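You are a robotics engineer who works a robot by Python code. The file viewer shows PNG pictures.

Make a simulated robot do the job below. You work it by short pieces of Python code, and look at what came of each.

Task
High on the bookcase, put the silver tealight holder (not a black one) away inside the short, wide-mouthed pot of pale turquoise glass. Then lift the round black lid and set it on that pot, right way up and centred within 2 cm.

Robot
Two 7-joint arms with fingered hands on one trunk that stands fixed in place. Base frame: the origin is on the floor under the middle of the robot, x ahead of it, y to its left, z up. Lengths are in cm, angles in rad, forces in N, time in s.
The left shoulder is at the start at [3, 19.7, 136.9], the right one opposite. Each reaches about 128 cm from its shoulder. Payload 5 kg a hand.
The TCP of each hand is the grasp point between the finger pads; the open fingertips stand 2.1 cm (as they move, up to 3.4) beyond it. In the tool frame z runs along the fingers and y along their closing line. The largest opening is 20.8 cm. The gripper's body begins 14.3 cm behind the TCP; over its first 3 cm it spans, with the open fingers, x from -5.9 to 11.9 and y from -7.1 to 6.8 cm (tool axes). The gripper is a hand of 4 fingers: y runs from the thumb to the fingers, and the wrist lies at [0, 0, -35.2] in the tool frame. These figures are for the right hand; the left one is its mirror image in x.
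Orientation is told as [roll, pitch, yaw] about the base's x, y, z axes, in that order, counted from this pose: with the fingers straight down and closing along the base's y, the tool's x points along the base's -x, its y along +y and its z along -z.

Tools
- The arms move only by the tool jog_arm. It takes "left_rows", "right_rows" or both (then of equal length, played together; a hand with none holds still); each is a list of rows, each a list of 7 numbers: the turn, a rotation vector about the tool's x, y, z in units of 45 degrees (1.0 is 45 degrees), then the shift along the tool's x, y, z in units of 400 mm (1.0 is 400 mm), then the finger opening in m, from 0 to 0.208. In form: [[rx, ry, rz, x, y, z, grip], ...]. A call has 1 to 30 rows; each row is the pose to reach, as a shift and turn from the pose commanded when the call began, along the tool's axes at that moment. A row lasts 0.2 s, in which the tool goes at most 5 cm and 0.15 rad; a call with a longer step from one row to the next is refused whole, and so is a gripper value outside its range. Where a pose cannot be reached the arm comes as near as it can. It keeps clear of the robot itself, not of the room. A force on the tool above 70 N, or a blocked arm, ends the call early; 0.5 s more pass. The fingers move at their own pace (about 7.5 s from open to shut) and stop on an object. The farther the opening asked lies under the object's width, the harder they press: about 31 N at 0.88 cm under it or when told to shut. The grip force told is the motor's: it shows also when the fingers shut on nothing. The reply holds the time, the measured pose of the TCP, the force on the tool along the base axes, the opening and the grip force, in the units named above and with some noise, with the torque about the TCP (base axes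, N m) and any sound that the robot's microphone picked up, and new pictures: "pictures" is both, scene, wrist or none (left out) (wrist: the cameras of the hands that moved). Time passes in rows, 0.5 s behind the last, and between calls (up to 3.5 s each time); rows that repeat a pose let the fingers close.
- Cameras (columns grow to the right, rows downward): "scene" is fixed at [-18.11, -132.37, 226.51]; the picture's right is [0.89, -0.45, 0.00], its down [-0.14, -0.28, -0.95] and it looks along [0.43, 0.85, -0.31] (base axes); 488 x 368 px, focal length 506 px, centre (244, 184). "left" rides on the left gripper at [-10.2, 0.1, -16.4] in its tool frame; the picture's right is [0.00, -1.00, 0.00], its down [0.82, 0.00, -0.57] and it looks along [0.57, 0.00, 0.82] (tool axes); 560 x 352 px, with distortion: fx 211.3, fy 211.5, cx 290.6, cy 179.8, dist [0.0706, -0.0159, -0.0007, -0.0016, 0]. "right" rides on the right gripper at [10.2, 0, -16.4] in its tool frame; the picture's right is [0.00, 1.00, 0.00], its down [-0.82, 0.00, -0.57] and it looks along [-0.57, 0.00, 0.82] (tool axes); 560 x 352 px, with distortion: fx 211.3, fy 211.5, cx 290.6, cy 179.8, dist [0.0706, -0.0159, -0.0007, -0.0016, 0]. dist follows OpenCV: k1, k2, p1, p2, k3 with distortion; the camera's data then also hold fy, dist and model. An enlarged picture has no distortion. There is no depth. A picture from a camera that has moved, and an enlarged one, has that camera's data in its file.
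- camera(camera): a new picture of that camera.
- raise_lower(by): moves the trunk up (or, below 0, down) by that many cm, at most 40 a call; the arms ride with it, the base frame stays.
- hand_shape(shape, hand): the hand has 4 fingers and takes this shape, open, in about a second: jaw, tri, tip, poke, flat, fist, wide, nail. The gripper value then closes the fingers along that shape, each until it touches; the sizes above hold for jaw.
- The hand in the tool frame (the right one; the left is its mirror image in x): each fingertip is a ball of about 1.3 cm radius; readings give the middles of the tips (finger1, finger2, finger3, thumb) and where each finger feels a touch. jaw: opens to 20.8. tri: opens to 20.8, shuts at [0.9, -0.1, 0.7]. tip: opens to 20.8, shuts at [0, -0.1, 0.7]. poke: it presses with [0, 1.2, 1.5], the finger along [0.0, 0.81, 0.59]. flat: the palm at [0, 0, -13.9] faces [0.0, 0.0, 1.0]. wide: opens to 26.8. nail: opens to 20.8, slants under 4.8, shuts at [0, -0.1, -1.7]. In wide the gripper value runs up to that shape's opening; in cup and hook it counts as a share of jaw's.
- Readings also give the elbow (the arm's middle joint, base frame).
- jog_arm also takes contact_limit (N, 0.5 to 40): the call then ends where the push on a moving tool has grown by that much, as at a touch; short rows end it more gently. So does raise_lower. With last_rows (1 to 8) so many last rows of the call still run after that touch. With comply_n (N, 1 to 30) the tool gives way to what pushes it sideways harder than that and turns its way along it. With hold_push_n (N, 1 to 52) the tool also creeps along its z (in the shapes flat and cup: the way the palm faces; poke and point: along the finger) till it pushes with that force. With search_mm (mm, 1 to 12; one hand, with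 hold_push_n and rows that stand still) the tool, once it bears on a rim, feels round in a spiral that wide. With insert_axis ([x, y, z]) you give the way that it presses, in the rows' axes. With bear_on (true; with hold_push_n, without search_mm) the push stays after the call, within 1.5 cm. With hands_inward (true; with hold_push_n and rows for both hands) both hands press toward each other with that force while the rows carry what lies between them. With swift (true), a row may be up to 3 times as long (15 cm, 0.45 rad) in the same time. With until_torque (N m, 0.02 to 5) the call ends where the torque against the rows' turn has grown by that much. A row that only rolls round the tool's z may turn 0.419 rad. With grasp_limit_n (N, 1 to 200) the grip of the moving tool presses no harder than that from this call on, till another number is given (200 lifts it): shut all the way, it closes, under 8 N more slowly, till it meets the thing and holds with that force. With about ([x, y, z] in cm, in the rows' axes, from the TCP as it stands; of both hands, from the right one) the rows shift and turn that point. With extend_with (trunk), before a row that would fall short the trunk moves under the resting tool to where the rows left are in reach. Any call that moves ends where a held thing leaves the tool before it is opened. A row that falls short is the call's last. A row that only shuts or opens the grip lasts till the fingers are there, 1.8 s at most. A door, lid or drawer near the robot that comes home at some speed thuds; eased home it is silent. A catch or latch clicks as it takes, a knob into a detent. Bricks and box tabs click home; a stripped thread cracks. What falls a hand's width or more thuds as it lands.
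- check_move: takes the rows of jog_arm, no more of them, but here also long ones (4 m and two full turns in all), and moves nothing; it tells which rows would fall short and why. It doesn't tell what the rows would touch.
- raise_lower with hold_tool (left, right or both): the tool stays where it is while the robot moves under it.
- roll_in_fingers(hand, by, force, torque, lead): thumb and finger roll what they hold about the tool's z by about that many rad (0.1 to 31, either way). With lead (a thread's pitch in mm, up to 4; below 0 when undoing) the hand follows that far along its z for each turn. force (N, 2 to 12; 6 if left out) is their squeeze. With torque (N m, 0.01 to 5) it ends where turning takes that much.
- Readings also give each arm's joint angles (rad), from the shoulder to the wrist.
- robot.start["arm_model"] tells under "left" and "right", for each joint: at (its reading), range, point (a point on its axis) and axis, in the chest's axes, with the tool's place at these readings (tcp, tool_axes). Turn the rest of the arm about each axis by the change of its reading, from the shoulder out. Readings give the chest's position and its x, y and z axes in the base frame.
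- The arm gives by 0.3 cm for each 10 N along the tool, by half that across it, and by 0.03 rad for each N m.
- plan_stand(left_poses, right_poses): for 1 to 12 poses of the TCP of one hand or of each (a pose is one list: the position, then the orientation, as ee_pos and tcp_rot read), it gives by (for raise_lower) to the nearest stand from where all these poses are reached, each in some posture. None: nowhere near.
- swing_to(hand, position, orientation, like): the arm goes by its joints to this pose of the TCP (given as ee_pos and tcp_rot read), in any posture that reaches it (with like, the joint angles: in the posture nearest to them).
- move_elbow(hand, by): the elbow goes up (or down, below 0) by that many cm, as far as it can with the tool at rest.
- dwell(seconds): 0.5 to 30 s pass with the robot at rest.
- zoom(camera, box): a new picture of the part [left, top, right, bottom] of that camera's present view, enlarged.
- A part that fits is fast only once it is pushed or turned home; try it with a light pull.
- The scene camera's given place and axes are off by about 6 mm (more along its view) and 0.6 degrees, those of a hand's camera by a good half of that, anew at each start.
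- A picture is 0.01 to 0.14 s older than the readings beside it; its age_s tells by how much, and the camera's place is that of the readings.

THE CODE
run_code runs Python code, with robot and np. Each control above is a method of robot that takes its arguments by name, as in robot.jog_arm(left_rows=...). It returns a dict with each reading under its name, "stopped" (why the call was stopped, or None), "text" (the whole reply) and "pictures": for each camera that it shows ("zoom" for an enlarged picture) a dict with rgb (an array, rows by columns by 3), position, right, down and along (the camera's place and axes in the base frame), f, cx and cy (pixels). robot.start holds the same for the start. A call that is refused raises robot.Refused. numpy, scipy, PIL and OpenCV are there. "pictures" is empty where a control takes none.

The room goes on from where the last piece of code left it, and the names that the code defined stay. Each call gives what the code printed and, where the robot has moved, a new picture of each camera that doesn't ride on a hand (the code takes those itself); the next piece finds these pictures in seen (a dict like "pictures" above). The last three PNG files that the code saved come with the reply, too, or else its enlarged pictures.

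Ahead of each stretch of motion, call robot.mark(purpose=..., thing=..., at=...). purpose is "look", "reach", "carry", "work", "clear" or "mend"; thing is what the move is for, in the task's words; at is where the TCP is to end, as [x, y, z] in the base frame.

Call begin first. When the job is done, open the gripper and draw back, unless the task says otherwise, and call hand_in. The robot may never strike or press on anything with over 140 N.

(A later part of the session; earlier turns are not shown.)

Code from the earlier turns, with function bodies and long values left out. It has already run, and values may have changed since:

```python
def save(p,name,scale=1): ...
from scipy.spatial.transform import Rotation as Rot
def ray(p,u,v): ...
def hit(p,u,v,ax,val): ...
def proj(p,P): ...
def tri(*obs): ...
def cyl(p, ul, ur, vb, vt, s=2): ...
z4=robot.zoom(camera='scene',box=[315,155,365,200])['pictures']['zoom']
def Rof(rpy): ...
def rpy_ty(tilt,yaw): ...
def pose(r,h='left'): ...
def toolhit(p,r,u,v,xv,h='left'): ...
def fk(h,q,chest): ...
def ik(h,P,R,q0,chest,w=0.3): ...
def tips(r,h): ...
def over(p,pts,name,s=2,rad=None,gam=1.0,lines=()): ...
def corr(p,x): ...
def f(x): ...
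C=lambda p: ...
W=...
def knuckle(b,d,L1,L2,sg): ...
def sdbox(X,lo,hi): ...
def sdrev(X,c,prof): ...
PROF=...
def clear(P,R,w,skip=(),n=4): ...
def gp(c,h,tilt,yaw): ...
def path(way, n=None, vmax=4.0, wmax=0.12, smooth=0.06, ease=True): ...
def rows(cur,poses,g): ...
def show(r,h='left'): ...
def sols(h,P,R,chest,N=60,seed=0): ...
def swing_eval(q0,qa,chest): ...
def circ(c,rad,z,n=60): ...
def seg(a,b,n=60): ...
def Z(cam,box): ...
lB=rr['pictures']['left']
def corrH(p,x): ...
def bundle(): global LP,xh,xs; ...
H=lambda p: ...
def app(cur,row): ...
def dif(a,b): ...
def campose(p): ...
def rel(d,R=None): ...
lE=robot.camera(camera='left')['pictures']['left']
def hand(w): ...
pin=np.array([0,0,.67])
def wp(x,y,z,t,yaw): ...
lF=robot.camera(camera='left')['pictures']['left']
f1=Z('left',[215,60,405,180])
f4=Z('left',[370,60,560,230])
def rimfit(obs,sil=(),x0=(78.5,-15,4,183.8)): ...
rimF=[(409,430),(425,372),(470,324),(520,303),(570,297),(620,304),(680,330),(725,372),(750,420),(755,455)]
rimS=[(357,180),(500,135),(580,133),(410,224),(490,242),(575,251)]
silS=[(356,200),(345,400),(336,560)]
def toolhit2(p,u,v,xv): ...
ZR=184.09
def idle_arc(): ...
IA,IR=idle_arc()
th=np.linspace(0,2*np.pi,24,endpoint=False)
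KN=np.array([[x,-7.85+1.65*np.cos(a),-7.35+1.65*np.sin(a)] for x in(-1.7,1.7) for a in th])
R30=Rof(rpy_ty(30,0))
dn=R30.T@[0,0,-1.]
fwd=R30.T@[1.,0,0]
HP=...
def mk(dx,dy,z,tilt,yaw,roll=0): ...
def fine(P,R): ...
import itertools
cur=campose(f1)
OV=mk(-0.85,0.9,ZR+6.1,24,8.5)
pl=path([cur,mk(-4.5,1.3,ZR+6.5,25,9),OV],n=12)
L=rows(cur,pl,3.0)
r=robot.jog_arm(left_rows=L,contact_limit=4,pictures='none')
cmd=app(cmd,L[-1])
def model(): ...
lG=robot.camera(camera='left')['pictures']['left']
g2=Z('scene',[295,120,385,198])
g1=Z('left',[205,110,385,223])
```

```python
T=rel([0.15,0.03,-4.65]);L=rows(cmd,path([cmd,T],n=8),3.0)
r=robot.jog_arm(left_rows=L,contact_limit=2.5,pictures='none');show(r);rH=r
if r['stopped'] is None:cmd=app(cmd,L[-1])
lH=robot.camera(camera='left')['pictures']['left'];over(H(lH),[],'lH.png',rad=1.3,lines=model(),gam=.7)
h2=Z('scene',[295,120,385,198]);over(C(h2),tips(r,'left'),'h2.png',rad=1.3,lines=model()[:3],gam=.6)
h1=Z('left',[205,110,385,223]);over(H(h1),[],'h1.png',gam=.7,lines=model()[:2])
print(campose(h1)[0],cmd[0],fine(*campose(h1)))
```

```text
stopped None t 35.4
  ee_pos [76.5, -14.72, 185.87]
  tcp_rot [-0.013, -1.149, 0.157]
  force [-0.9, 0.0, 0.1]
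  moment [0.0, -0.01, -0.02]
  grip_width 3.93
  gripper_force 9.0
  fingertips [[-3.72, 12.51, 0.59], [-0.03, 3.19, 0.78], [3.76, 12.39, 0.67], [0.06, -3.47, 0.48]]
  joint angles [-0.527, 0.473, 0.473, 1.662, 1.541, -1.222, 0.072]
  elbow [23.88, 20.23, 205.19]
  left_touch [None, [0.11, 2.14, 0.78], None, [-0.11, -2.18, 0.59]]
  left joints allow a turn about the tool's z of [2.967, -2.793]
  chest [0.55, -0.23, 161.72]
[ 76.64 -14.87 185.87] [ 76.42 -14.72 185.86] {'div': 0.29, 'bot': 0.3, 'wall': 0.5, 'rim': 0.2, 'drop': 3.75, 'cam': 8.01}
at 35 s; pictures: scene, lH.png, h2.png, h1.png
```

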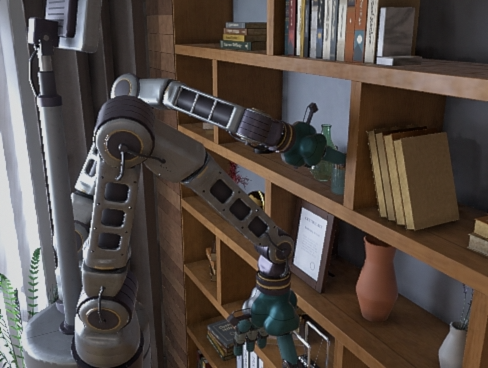

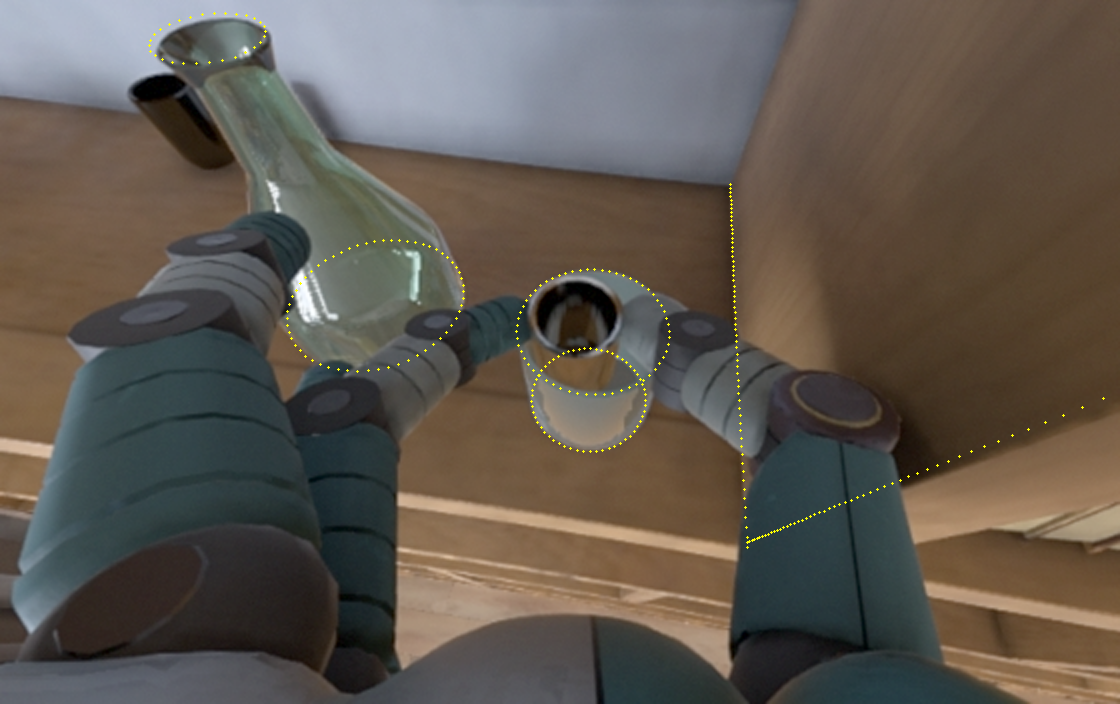

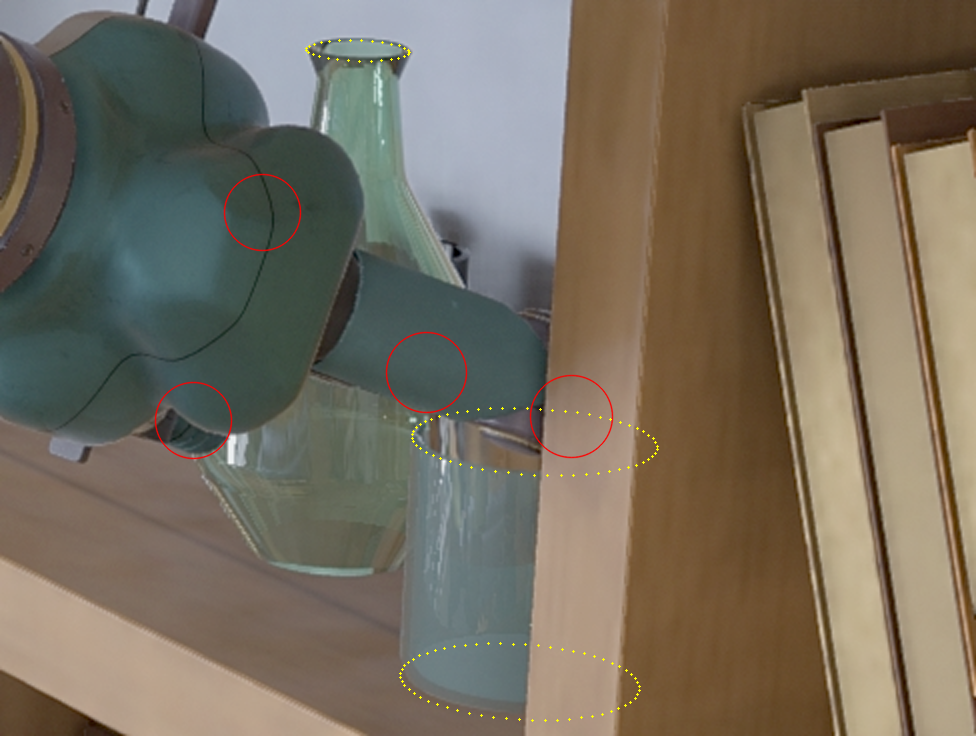

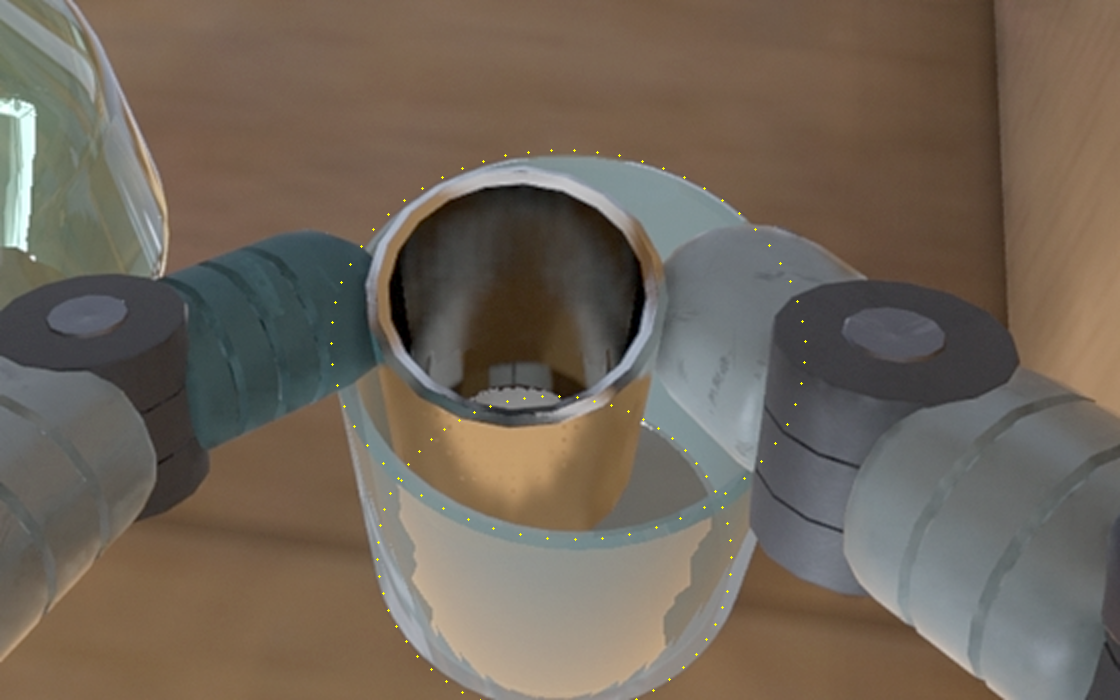

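```python
robot.mark(purpose='clear',thing='silver tealight holder',at=cmd[0].tolist())
r=robot.jog_arm(left_rows=[[0,0,0,0,0,0,0.043],[0,0,0,0,0,0,0.049]],pictures='none');show(r);rI=r;print([l for l in r['text'].split('\n') if 'sound' in l or 'heard' in l])
lI=robot.camera(camera='left')['pictures']['left'];over(H(lI),[],'lI.png',rad=1.3,lines=model(),gam=.7)
i2=Z('scene',[295,120,385,198]);over(C(i2),tips(r,'left'),'i2.png',rad=1.3,lines=model()[:3],gam=.6)
i1=Z('left',[205,120,385,233]);over(H(i1),[],'i1.png',gam=.7,lines=model()[:2])
```

```text
stopped None t 36.8
  ee_pos [76.41, -14.57, 185.93]
  tcp_rot [-0.013, -1.147, 0.158]
  force [-0.2, 0.6, -1.5]
  moment [-0.02, 0.01, -0.06]
  grip_width 4.72
  gripper_force 0.0
  fingertips [[-3.71, 14.77, -0.86], [-0.05, 3.74, 0.89], [3.69, 14.74, -0.76], [0.04, -3.88, 0.62]]
  joint angles [-0.525, 0.473, 0.473, 1.662, 1.543, -1.222, 0.068]
  elbow [23.88, 20.23, 205.19]
  left_mean force [-0.11, 0.32, -0.26]
  left_touch [None, None, None, [0.11, -10.01, -7.38]]
  right_mean force [-0.05, 0.17, 0.09]
  left joints allow a turn about the tool's z of [2.967, -2.793]
  chest [0.54, -0.18, 161.72]
[]
at 37 s; pictures: scene, lI.png, i2.png, i1.png
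```

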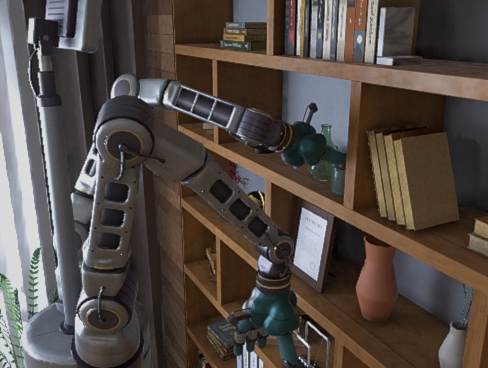

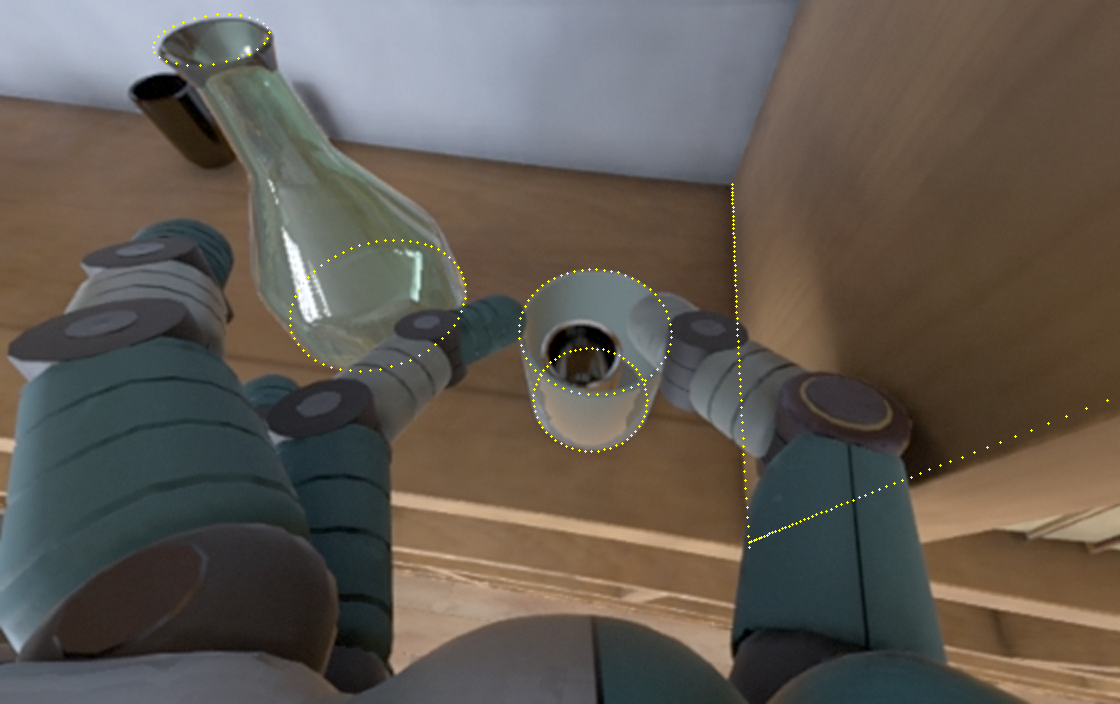

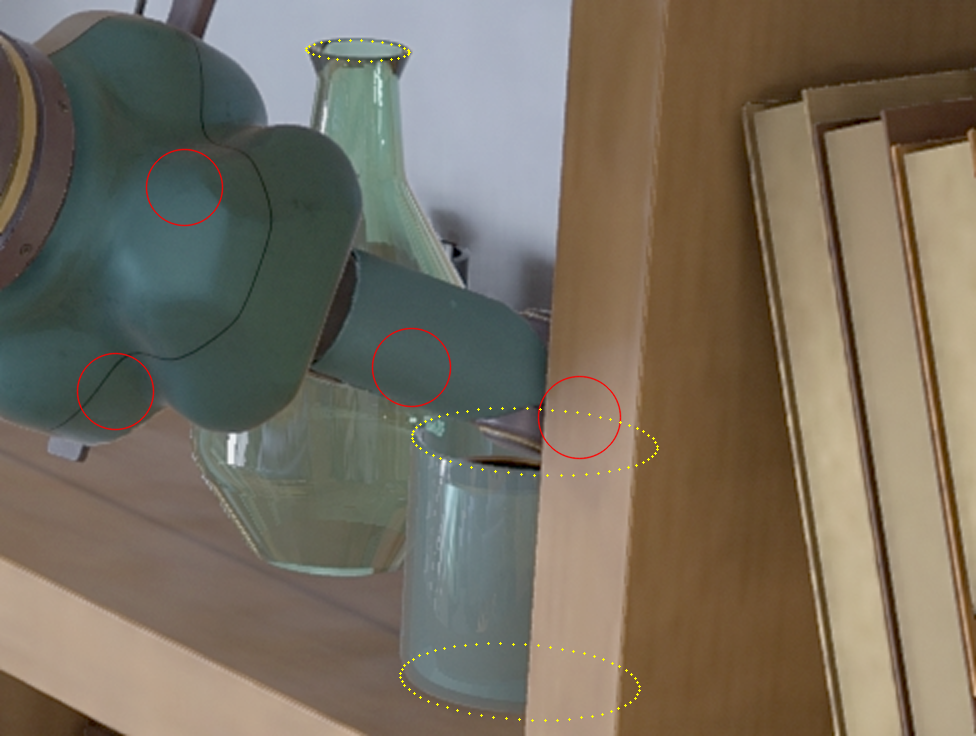

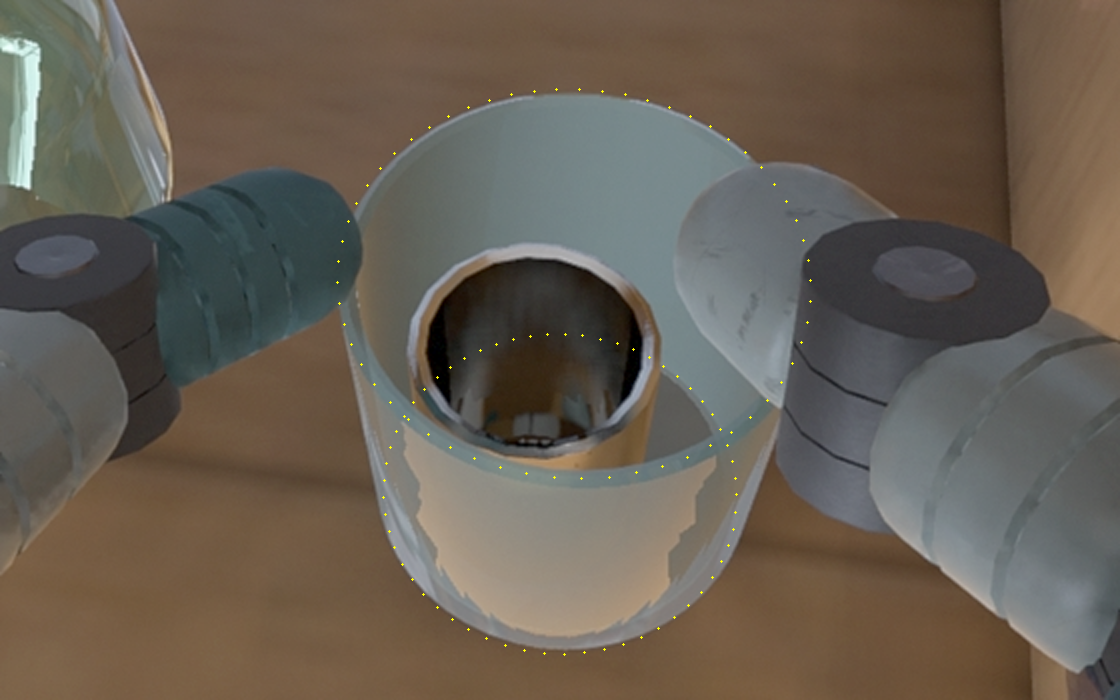

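```python
HELD=[]
print('holder top in pot',rimfit([(H(i1),*p) for p in [(408,355),(440,275),(535,242),(625,275),(661,352),(620,430),(535,458),(440,420)]],x0=(77.5,-14.8,2.17,182.7)), hit(H(i1),408/2,355/2,2,182.7),hit(H(i1),661/2,352/2,2,182.7))
rimI=[(345,310),(360,215),(420,140),(500,103),(570,94),(650,104),(740,150),(770,408),(700,462),(580,487),(480,470),(400,418)]
rimG=[(364,460),(378,530),(430,600),(500,638),(570,647),(650,630),(720,585),(755,530)]
print(rimfit([(H(f1),*p) for p in rimF]+[(C(z4),*p) for p in rimS]+[(H(i1),*p) for p in rimI]+[(H(g1),*p) for p in rimG],[(C(z4),*p) for p in silS]))
P,R=pose(rI);print('touch',P+R@rI['left_touch'][3])
LOW=np.array([(3.7,*(np.array(a)*(1-t)+np.array(b)*t)) for a,b in[((13.4,-4.5),(16.2,-1.7)),((12.6,-4.2),(14.8,-.75)),((11.8,-3.9),(13.4,.2))] for t in(0,.5,1)])
def fineL(P,R):
    o={}
    o['div']=sdbox((P+R@[0,-7.6,-7.3])[None],[70.45,-30,170],[110,-25.52,215])[0]-2.2
    o['bot']=(sdrev(LOW@R.T+P,W['bot'],PROF['bot'])-1.35).min()
    o['bot12']=(sdrev((P+R@[3.7,12.4,.6])[None],W['bot'],PROF['bot'])-1.35).min()
    o['cam']=sdbox((P+R@[-10.7,0,-17.5])[None],[W['XF'],-200,W['ZC']],[110,200,W['ZC']+5])[0]-1.9
    return {k:round(float(v),2) for k,v in o.items()}
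for tilt in(38,42,45):
  for roll in(3,5):
    for yaw,dy in((-2,0),(0,.2),(2,.45)):print(tilt,roll,yaw,dy,fineL(*mk(-.1,dy,ZR+3.95,tilt,yaw,roll)))
OUT=wp(66,-7,189.5,32,7)
pl=path([cmd,rel([-1.2,0.4,1.2]),wp(70.5,-13.2,188.5,27,8),OUT],n=12,smooth=0.05)
for P,R in pl:print(P,fineL(P,R)['div'],clear(P,R,4.9,n=3))
```

```text
holder top in pot (array([ 66.21, -16.43,   0.13, 200.7 ]), array([-0.,  0., -0., -0., -0.,  0.,  0., -0.])) [ 76.76 -12.91 182.7 ] [ 77.48 -17.17 182.7 ]
(array([ 77.97, -15.58,   3.9 , 184.11]), array([ 0.04,  0.06,  0.1 ,  0.08,  0.05,  0.  , -0.04, -0.06, -0.01,  0.05, -0.07,  0.01,  0.07, -0.02, -0.03, -0.  , -0.07, -0.11, -0.05, -0.04, -0.04,
       -0.02, -0.01,  0.04,  0.07,  0.06,  0.08,  0.03,  0.07,  0.02,  0.03,  0.02, -0.02, -0.06, -0.03, -0.02, -0.08, -0.07, -0.06]))
touch [ 71.17 -25.44 188.92]
38 3 -2 0 {'div': 0.16, 'bot': -0.22, 'bot12': -0.45, 'cam': 1.77}
38 3 0 0.2 {'div': 0.13, 'bot': 0.19, 'bot12': -0.11, 'cam': 1.77}
38 3 2 0.45 {'div': 0.17, 'bot': 0.59, 'bot12': 0.23, 'cam': 1.77}
38 5 -2 0 {'div': 0.01, 'bot': 0.01, 'bot12': -0.25, 'cam': 1.82}
38 5 0 0.2 {'div': -0.02, 'bot': 0.41, 'bot12': 0.09, 'cam': 1.82}
38 5 2 0.45 {'div': 0.02, 'bot': 0.82, 'bot12': 0.44, 'cam': 1.82}
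42 3 -2 0 {'div': 0.12, 'bot': 0.03, 'bot12': -0.2, 'cam': 1.28}
42 3 0 0.2 {'div': 0.11, 'bot': 0.43, 'bot12': 0.14, 'cam': 1.28}
42 3 2 0.45 {'div': 0.16, 'bot': 0.84, 'bot12': 0.48, 'cam': 1.28}
42 5 -2 0 {'div': -0.04, 'bot': 0.26, 'bot12': -0.0, 'cam': 1.33}
42 5 0 0.2 {'div': -0.06, 'bot': 0.66, 'bot12': 0.34, 'cam': 1.33}
42 5 2 0.45 {'div': -0.01, 'bot': 1.07, 'bot12': 0.69, 'cam': 1.33}
45 3 -2 0 {'div': 0.1, 'bot': 0.21, 'bot12': -0.02, 'cam': 0.97}
45 3 0 0.2 {'div': 0.1, 'bot': 0.62, 'bot12': 0.33, 'cam': 0.97}
45 3 2 0.45 {'div': 0.15, 'bot': 1.02, 'bot12': 0.67, 'cam': 0.97}
45 5 -2 0 {'div': -0.08, 'bot': 0.44, 'bot12': 0.18, 'cam': 1.02}
45 5 0 0.2 {'div': -0.08, 'bot': 0.84, 'bot12': 0.53, 'cam': 1.02}
45 5 2 0.45 {'div': -0.02, 'bot': 1.25, 'bot12': 0.88, 'cam': 1.02}
[ 76.21 -14.65 186.07] 0.2 [(0.3, 'pot', 'th'), (0.4, 'Rd', 'th'), (2.1, 'bot', 'up')]
[ 75.53 -14.43 186.68] 0.45 [(0.6, 'Rd', 'th'), (0.9, 'pot', 'th'), (3.0, 'bot', 'low')]
[ 74.3  -14.1  187.33] 1.17 [(1.3, 'Rd', 'th'), (1.5, 'pot', 'th'), (4.3, 'bot', 'low')]
[ 72.9  -13.77 187.77] 2.26 [(2.0, 'pot', 'th'), (2.3, 'Rd', 'th'), (5.8, 'bot', 'low')]
[ 71.49 -13.42 188.2 ] 3.5 [(2.8, 'pot', 'th'), (3.6, 'Rd', 'th'), (6.9, 'bot', 'mid')]
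[ 70.27 -12.76 188.54] 4.84 [(3.6, 'pot', 'th'), (4.8, 'Rd', 'th'), (7.5, 'bot', 'mid')]
[ 69.35 -11.62 188.76] 6.28 [(4.3, 'pot', 'th'), (6.3, 'Rd', 'th'), (7.8, 'bot', 'mid')]
[ 68.47 -10.4  188.95] 7.74 [(5.1, 'pot', 'th'), (7.8, 'Rd', 'th'), (8.1, 'bot', 'mid')]
[ 67.59  -9.19 189.15] 9.21 [(6.1, 'pot', 'th'), (8.6, 'bot', 'mid'), (9.3, 'Rd', 'th')]
[ 66.73  -8.01 189.34] 10.64 [(7.1, 'pot', 'th'), (9.1, 'bot', 'mid'), (10.7, 'Rd', 'th')]
[ 66.18  -7.25 189.46] 11.56 [(7.8, 'pot', 'th'), (9.5, 'bot', 'mid'), (11.6, 'Rd', 'th')]
[ 66.   -7.  189.5] 11.87 [(8.1, 'pot', 'th'), (9.7, 'bot', 'mid'), (11.8, 'ceil', 'cam')]
at 37 s; pictures: none, as the robot has not moved
```

```python
W['pot']=np.array([77.97,-15.58]);ZR=184.1
L=rows(cmd,pl,4.9)
robot.mark(purpose='clear',thing='silver tealight holder',at=OUT[0].tolist())
r=robot.jog_arm(left_rows=L,pictures='none');show(r);cmd=app(cmd,L[-1]);rJ=r
lJ=robot.camera(camera='left')['pictures']['left'];over(H(lJ),[],'lJ.png',lines=model(),gam=.7)
print(clear(*cmd,20.8))
assert r['stopped'] is None and clear(*cmd,20.8)[0][0]>3
robot.mark(purpose='reach',thing='round black lid',at=[81.1,40,180.2])
r=robot.hand_shape(shape='tri',hand='left');show(r);rK=r
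```

```text
stopped None t 39.7
  ee_pos [66.07, -7.02, 189.44]
  tcp_rot [0.003, -1.016, 0.121]
  force [0.4, -1.2, 0.1]
  moment [0.04, -0.01, 0.03]
  grip_width 4.85
  gripper_force 0.0
  fingertips [[-3.72, 15.69, -1.36], [-0.03, 3.71, 0.8], [3.66, 15.69, -1.38], [-0.06, -3.94, 0.59]]
  joint angles [-0.464, 0.202, 0.541, 1.789, 1.841, -1.211, -0.124]
  elbow [14.01, 28.0, 207.79]
  left joints allow a turn about the tool's z of [2.793, -3.142]
  chest [0.49, -0.19, 161.72]
[(5.7, 'Rd', 'th'), (6.8, 'pot', 'th'), (11.6, 'bot', 'mid'), (11.8, 'ceil', 'cam')]
stopped None t 40.6
  ee_pos [65.97, -7.06, 189.54]
  tcp_rot [0.003, -1.016, 0.121]
  force [-0.6, 1.4, -0.6]
  moment [0.0, 0.0, 0.0]
  grip_width 19.42
  gripper_force 0.0
  fingertips [[-3.74, 12.17, 0.77], [-0.04, 11.28, 0.92], [3.77, 15.75, -1.45], [0.07, -11.52, 0.66]]
  joint angles [-0.464, 0.202, 0.541, 1.789, 1.841, -1.211, -0.124]
  elbow [14.01, 28.0, 207.79]
  chest [0.31, -0.21, 161.7]
at 41 s; pictures: scene, lJ.png
```

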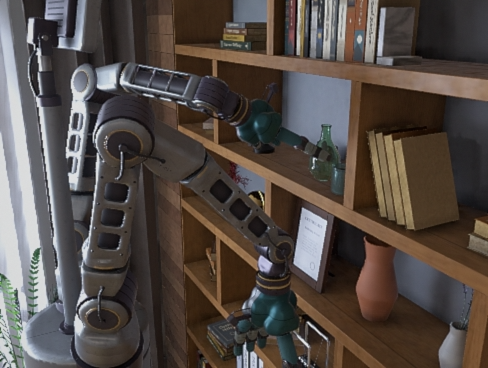

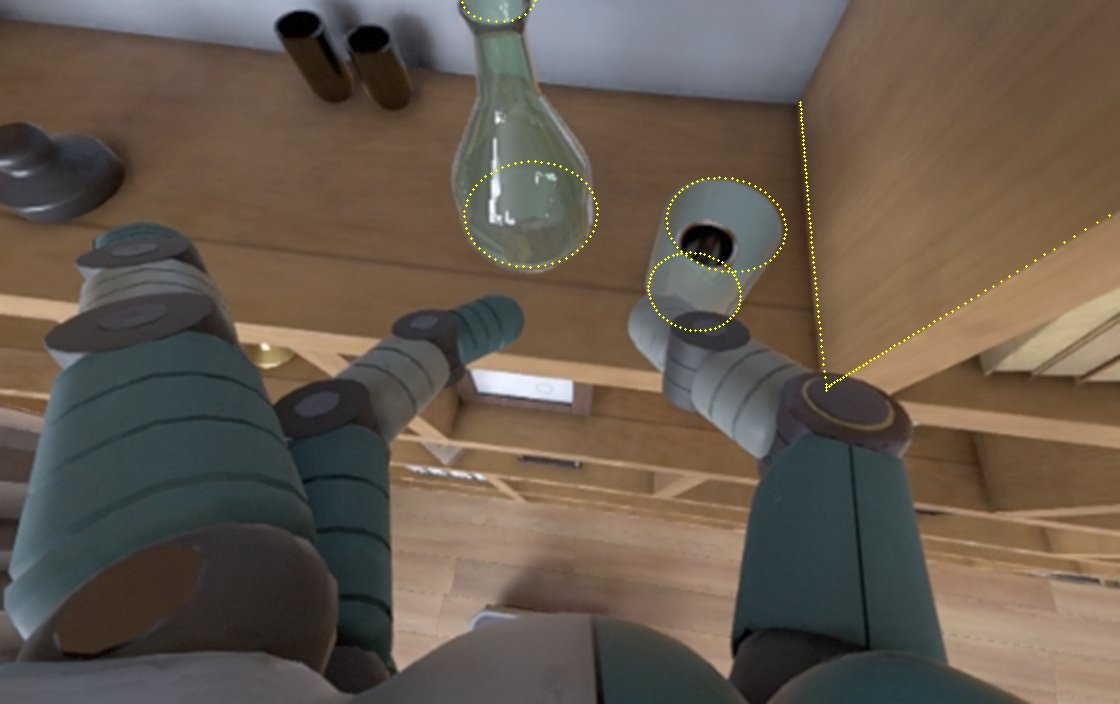

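```python
def mkl(c,z,tilt,yaw,roll):
    R=Rot.from_euler('ZX',[yaw,roll],degrees=True).as_matrix()@Rof(rpy_ty(tilt,0));return np.r_[c,z]-R@pin,R
LT,LY,LR=44,3,2.5
GL=mkl(W['lid'],W['ZS']+3.87,LT,LY,LR)
PL_=mkl(W['lid']+[-1.5,0],W['ZS']+7.0,LT,LY,LR)
pl=path([cmd,wp(68,15,188.3,37,6),mkl([73,33],186,42,4,2),PL_],n=20,smooth=0.06)
for P,R in pl[1::2]+[GL]:print(P,clear(P,R,19,n=2),clear(P,R,6.4,n=3))
L=rows(cmd,pl,6.4);c=robot.check_move(left_rows=L+rows(cmd,[GL],6.4));print(c['text'])
assert c['text'].startswith('every row')
robot.mark(purpose='reach',thing='round black lid',at=GL[0].tolist())
r=robot.jog_arm(left_rows=L,pictures='none');show(r);cmd=app(cmd,L[-1]);rL=r
lL=robot.camera(camera='left')['pictures']['left']
def lidm():return [circ(W['lid'],4.38,W['ZS']+1.3,50),circ(W['lid'],2.23,W['ZS']+3.9,30)]
over(H(lL),tips(r,'left'),'lL.png',rad=1.3,lines=lidm(),gam=.7)
m1=Z('left',[200,105,380,218]);over(H(m1),tips(r,'left'),'m1.png',rad=1.3,lines=lidm(),gam=.6)
m2=Z('scene',[220,95,305,160]);over(C(m2),tips(r,'left'),'m2.png',rad=1.3,lines=lidm(),gam=.6)
print(campose(m1)[0],cmd[0])
```

```text
[ 66.14  -5.41 189.41] [(6.4, 'pot', 'th'), (8.1, 'Rd', 'th')] [(8.1, 'pot', 'th'), (9.5, 'bot', 'mid'), (11.6, 'ceil', 'cam')]
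[ 66.58  -0.65 189.15] [(6.6, 'pot', 'th'), (10.5, 'bot', 'th')] [(8.5, 'bot', 'th'), (10.2, 'pot', 'th'), (10.9, 'ceil', 'cam')]
[ 67.16   5.71 188.81] [(7.3, 'bot', 'th'), (9.3, 'pot', 'th')] [(7.6, 'bot', 'th'), (9.9, 'ceil', 'cam'), (11.2, 'shelf', 'th')]
[ 67.77  12.05 188.45] [(6.4, 'bot', 'th'), (8.9, 'ceil', 'cam')] [(8.9, 'ceil', 'cam'), (9.4, 'bot', 'th'), (10.8, 'shelf', 'th')]
[ 68.86  18.3  187.95] [(7.6, 'ceil', 'cam'), (7.9, 'bot', 'th')] [(7.6, 'ceil', 'cam'), (10.2, 'shelf', 'th'), (12.8, 'bot', 'th')]
[ 70.38  24.48 187.32] [(6.0, 'ceil', 'cam'), (9.3, 'shelf', 'th')] [(6.0, 'ceil', 'cam'), (9.5, 'shelf', 'th'), (13.1, 'lid', 'low')]
[ 72.09  30.53 186.61] [(4.7, 'ceil', 'cam'), (8.5, 'shelf', 'th')] [(4.7, 'ceil', 'cam'), (8.5, 'shelf', 'low'), (9.0, 'lid', 'mid')]
[ 75.29  35.58 185.23] [(4.5, 'ceil', 'cam'), (6.7, 'L', 'up')] [(4.5, 'ceil', 'cam'), (4.8, 'lid', 'mid'), (6.9, 'L', 'up')]
[ 78.49  38.83 183.83] [(3.5, 'L', 'up'), (5.6, 'shelf', 'th')] [(2.7, 'lid', 'mid'), (3.7, 'L', 'up'), (5.6, 'shelf', 'low')]
[ 79.57  39.9  183.35] [(2.4, 'L', 'up'), (5.1, 'shelf', 'th')] [(2.3, 'lid', 'th'), (2.6, 'L', 'up'), (5.2, 'shelf', 'low')]
[ 81.07  39.9  180.22] [(1.9, 'shelf', 'th'), (2.4, 'L', 'up')] [(0.6, 'lid', 'th'), (2.1, 'shelf', 'low'), (2.6, 'L', 'up')]
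every row is in reach
left fingertips at the last pose, as now bent (base frame): [[83.6, 51.7, 182.8], [81.1, 51.5, 180.1], [76.6, 55.5, 179.2], [82.1, 28.2, 179.3]]
stopped None t 46.0
  ee_pos [79.36, 39.89, 183.47]
  tcp_rot [0.062, -0.805, 0.01]
  force [0.3, -1.0, -0.3]
  moment [-0.01, 0.01, 0.0]
  grip_width 6.5
  gripper_force 0.1
  fingertips [[-3.7, 4.43, 0.81], [0.01, 4.59, 0.77], [3.77, 15.75, -1.45], [0.02, -4.73, 0.45]]
  joint angles [-0.045, 0.042, -0.065, 1.585, 2.688, -0.705, -1.484]
  elbow [9.48, 36.03, 206.62]
  left joints allow a turn about the tool's z of [1.396, -4.538]
  chest [0.38, 0.07, 161.63]
[ 79.52  39.88 183.44] [ 79.57  39.9  183.35]
at 46 s; pictures: scene, lL.png, m1.png, m2.png
```

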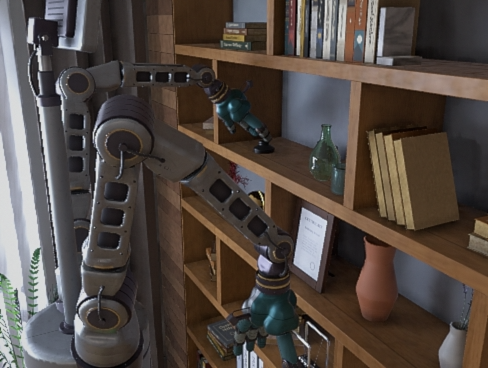

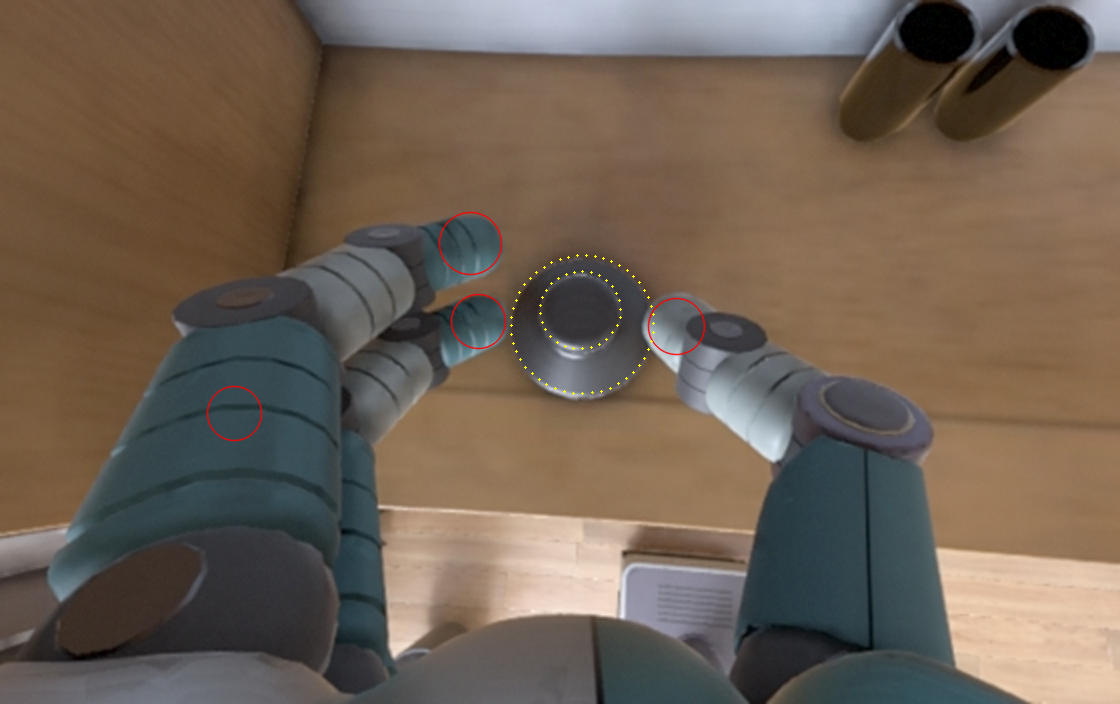

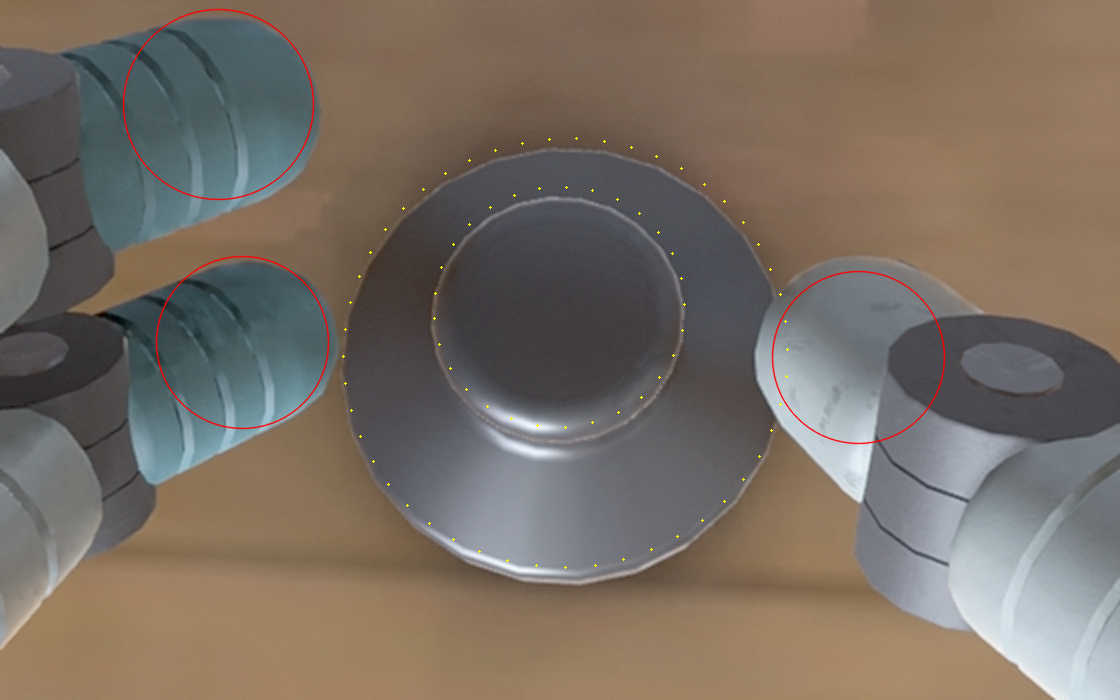

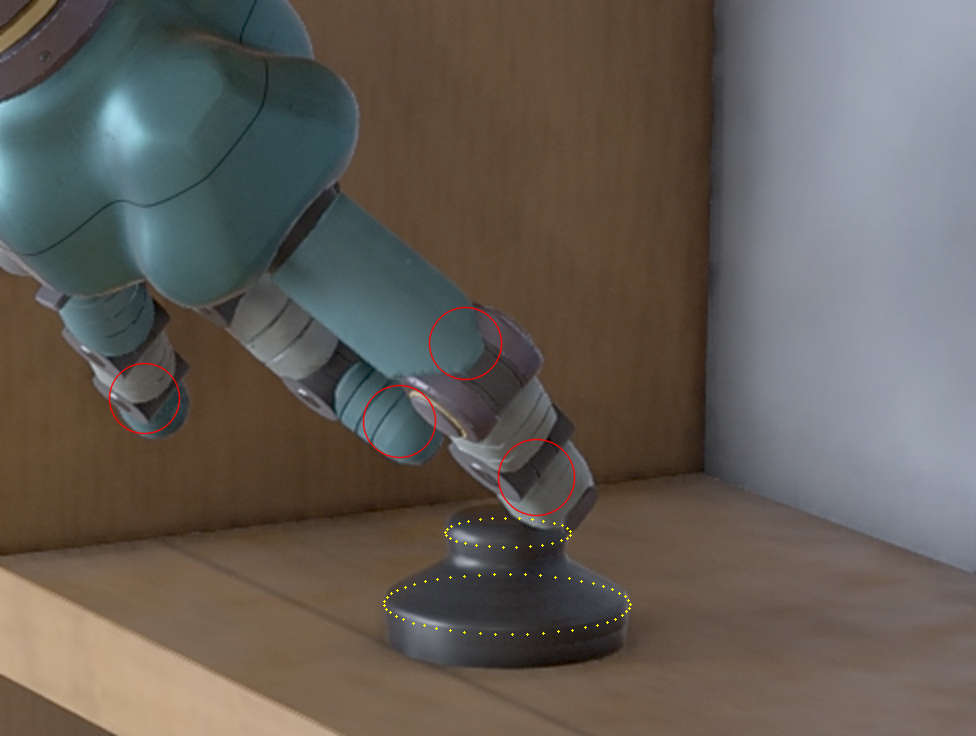

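```python
k1=hit(H(m1),558/2,320/2,2,W['ZS']+3.95);k2=hit(H(m1),564/2,367/2,2,W['ZS']+1.2);print(k1,k2)
cur=campose(m1);cur=(cur[0]+[0,0,-0.06],cmd[1])
W['lid']=(k1[:2]+k2[:2])/2+[0.03,0]
GL=mkl(W['lid'],W['ZS']+3.9,LT,LY,LR)
L=rows(cur,path([cur,GL],n=6),6.4);c=robot.check_move(left_rows=L);print(c['text']);assert c['text'].startswith('every row')
r=robot.jog_arm(left_rows=L,contact_limit=4,pictures='none');show(r);rM=r
if r['stopped'] is None:cmd=app(cmd,L[-1])
n1=Z('left',[200,105,380,218]);over(H(n1),tips(r,'left'),'n1.png',rad=1.3,lines=lidm(),gam=.6)
n2=Z('scene',[230,112,295,161]);over(C(n2),tips(r,'left'),'n2.png',rad=1.3,lines=lidm(),gam=.6)
print(campose(n1)[0],cmd[0],GL[0],tips(r,'left'))
```

```text
[ 81.25  39.93 179.84] [ 81.14  39.92 177.09]
every row is in reach
left fingertips at the last pose, as now bent (base frame): [[83.7, 44.4, 182.5], [81.1, 44.4, 179.9], [76.4, 55.5, 179.2], [81.4, 35.2, 179.7]]
stopped None t 47.9
  ee_pos [80.82, 40.08, 180.21]
  tcp_rot [0.061, -0.804, 0.009]
  force [0.3, 0.8, -0.4]
  moment [0.02, 0.0, 0.01]
  grip_width 6.5
  gripper_force 0.0
  fingertips [[-3.7, 4.43, 0.81], [0.01, 4.59, 0.77], [3.7, 16.09, -1.68], [0.02, -4.73, 0.45]]
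  joint angles [-0.03, 0.07, -0.073, 1.618, 2.683, -0.644, -1.477]
  elbow [10.61, 36.11, 206.48]
  left joints allow a turn about the tool's z of [1.571, -4.538]
  chest [0.4, 0.08, 161.63]
[ 80.92  39.88 180.23] [ 80.8   39.9  180.23] [ 80.74  39.88 180.25] [[ 83.73  44.58 182.5 ]
 [ 81.12  44.71 179.86]
 [ 76.2   56.   179.39]
 [ 81.38  35.39 179.68]]
at 48 s; pictures: scene, n1.png, n2.png
```

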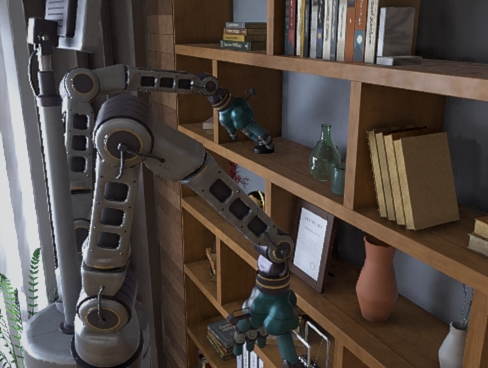

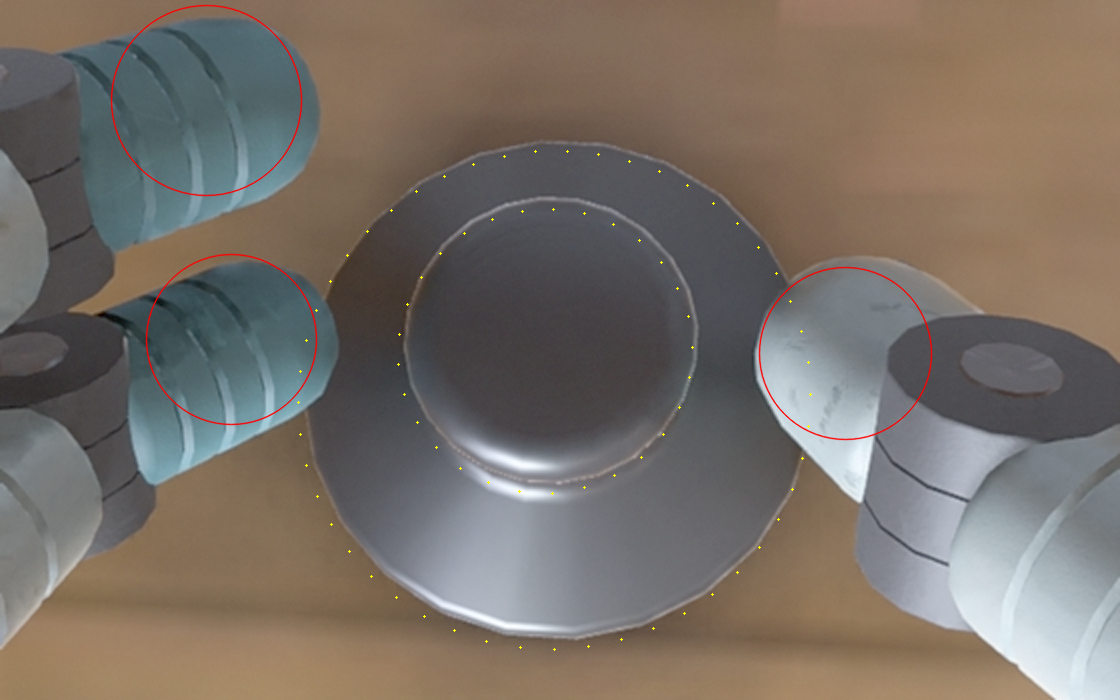

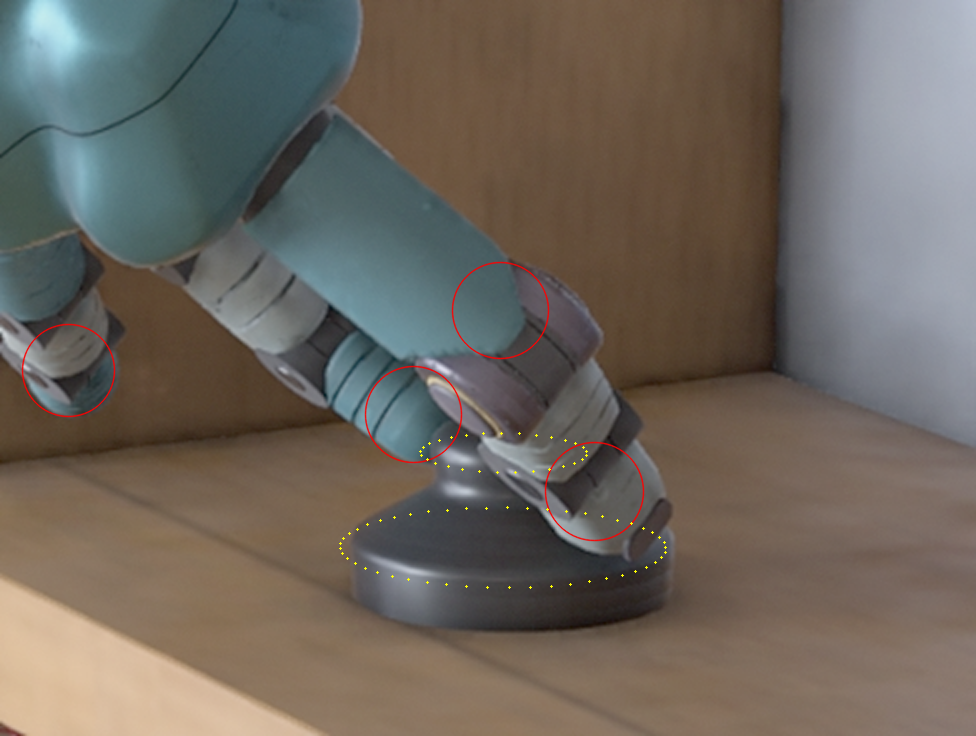

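```python
T=rel([0.15,0,0.03]);L=rows(cmd,[T]*4,[5.6,3.6,3.6,3.6])
r=robot.jog_arm(left_rows=L,grasp_limit_n=12,pictures='none');show(r);cmd=app(cmd,L[-1]);rN=r
o1=Z('left',[200,105,380,218]);over(H(o1),tips(r,'left'),'o1.png',rad=1.3,lines=lidm(),gam=.6)
o2=Z('scene',[230,112,295,161]);over(C(o2),tips(r,'left'),'o2.png',rad=1.3,lines=lidm(),gam=.6)
print(campose(o1)[0],cmd[0],tips(r,'left'))
```

```text
stopped None t 50.2
  ee_pos [80.88, 40.04, 180.42]
  tcp_rot [0.064, -0.805, 0.007]
  force [-0.7, -0.1, 2.1]
  moment [0.05, -0.02, 0.03]
  grip_width 3.54
  gripper_force 4.4
  fingertips [[-3.73, 2.56, 0.73], [-0.04, 3.29, 0.88], [3.72, 13.05, 0.28], [0.05, -3.35, 0.5]]
  joint angles [-0.03, 0.073, -0.073, 1.613, 2.681, -0.644, -1.477]
  elbow [10.75, 36.04, 206.22]
  left_mean force [-0.12, -0.06, 1.38]
  left_touch [None, [0.14, 2.4, 1.31], None, [0.27, -2.06, 0.69]]
  right_mean force [0.19, 0.03, -0.05]
  left joints allow a turn about the tool's z of [1.571, -4.538]
  chest [0.37, 0.07, 161.63]
[ 80.95  39.98 180.39] [ 80.95  39.9  180.26] [[ 83.85  42.66 182.72]
 [ 81.37  43.38 179.99]
 [ 77.81  53.06 178.12]
 [ 81.38  36.73 179.89]]
at 50 s; pictures: scene, o1.png, o2.png
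```

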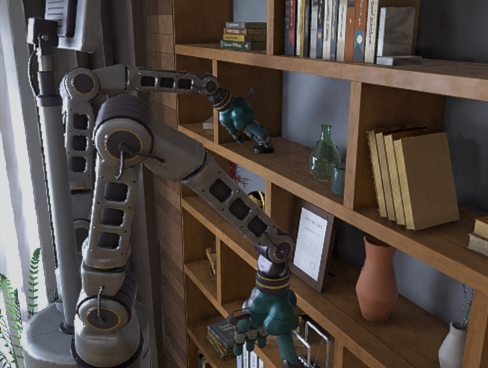

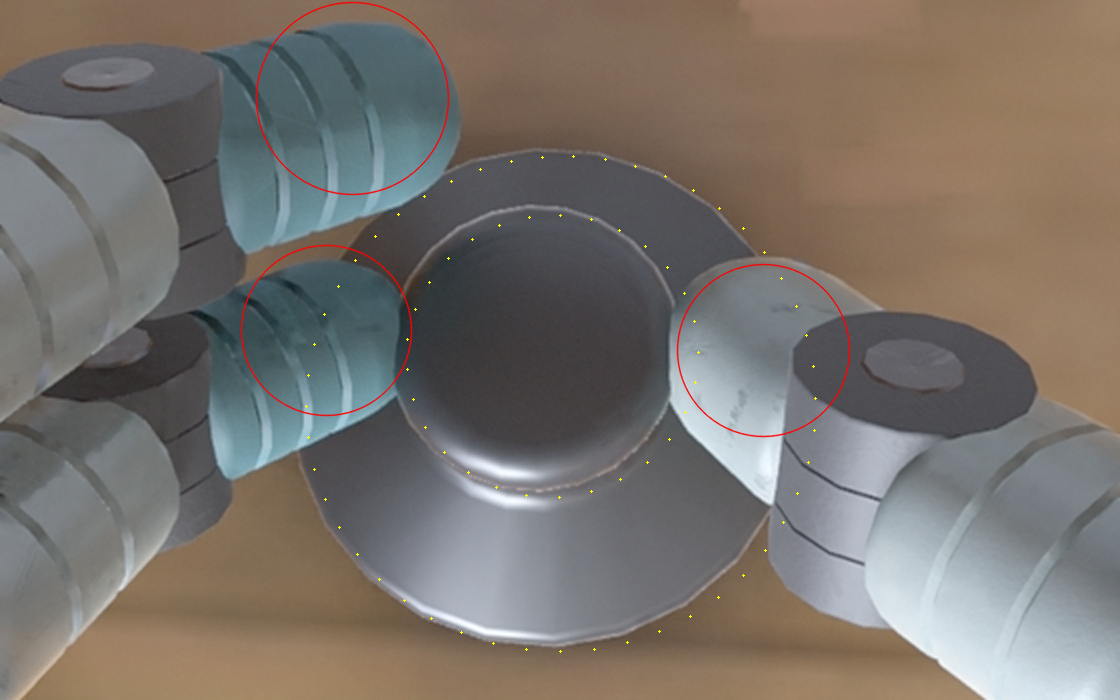

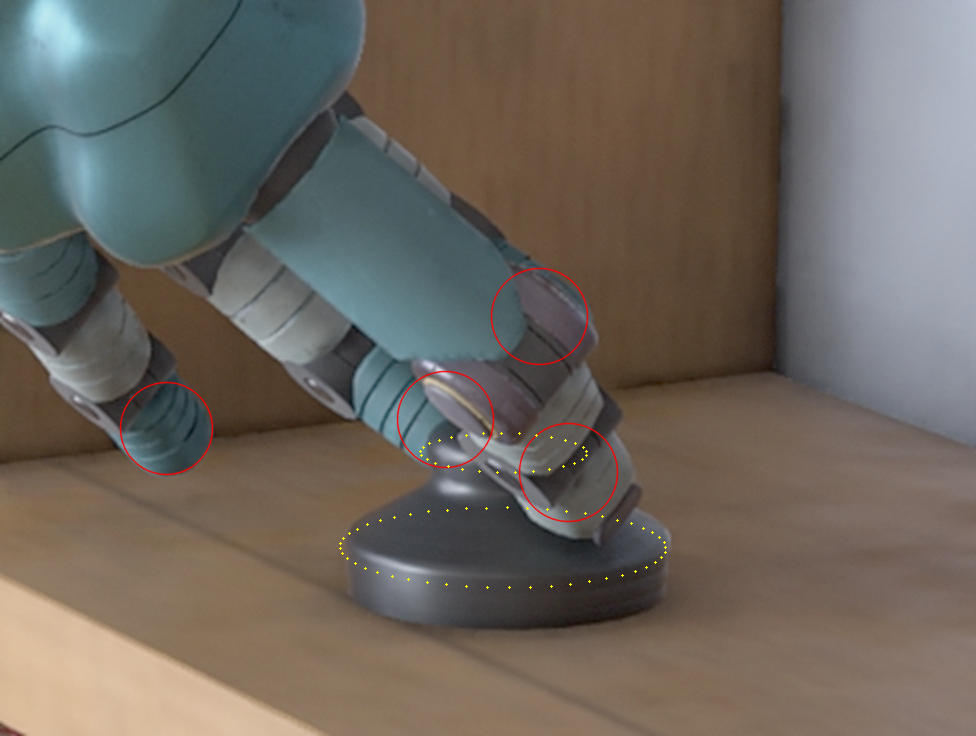

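```python
robot.mark(purpose='carry',thing='round black lid',at=[77.4,-15.4,188.5])
T=rel([-1.2,-1.0,3.5]);pl=path([cmd,rel([0,0,1.5]),T],n=7);L=rows(cmd,[cmd]+pl,3.2)
r=robot.jog_arm(left_rows=L,pictures='none');show(r);cmd=app(cmd,L[-1]);rO=r
p1=Z('left',[200,105,380,218]);over(H(p1),tips(r,'left'),'p1.png',rad=1.3,gam=.6)
p2=Z('scene',[230,112,295,161]);over(C(p2),tips(r,'left'),'p2.png',rad=1.3,gam=.6,lines=[circ([81.55-1.2,40.1-1.0],4.33,W['ZS']+3.4)])
print(campose(p1)[0],cmd[0],tips(r,'left'))
```

```text
stopped None t 52.3
  ee_pos [79.78, 38.92, 183.89]
  tcp_rot [0.063, -0.802, 0.009]
  force [0.2, -0.1, 0.2]
  moment [0.02, 0.04, 0.01]
  grip_width 3.45
  gripper_force 9.3
  fingertips [[-3.72, 2.26, 0.51], [-0.04, 3.29, 0.88], [3.7, 12.51, 0.6], [0.03, -3.16, 0.47]]
  joint angles [-0.052, 0.049, -0.052, 1.574, 2.67, -0.723, -1.459]
  elbow [9.64, 35.77, 206.59]
  left_touch [None, [0.21, 2.34, 1.09], None, [0.31, -2.01, 0.78]]
  left joints allow a turn about the tool's z of [1.571, -4.363]
  chest [0.39, 0.07, 161.63]
[ 79.91  38.96 183.82] [ 79.75  38.9  183.76] [[ 82.61  41.23 186.31]
 [ 80.26  42.26 183.45]
 [ 76.96  51.42 181.36]
 [ 80.27  35.8  183.4 ]]
at 52 s; pictures: scene, p1.png, p2.png
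```

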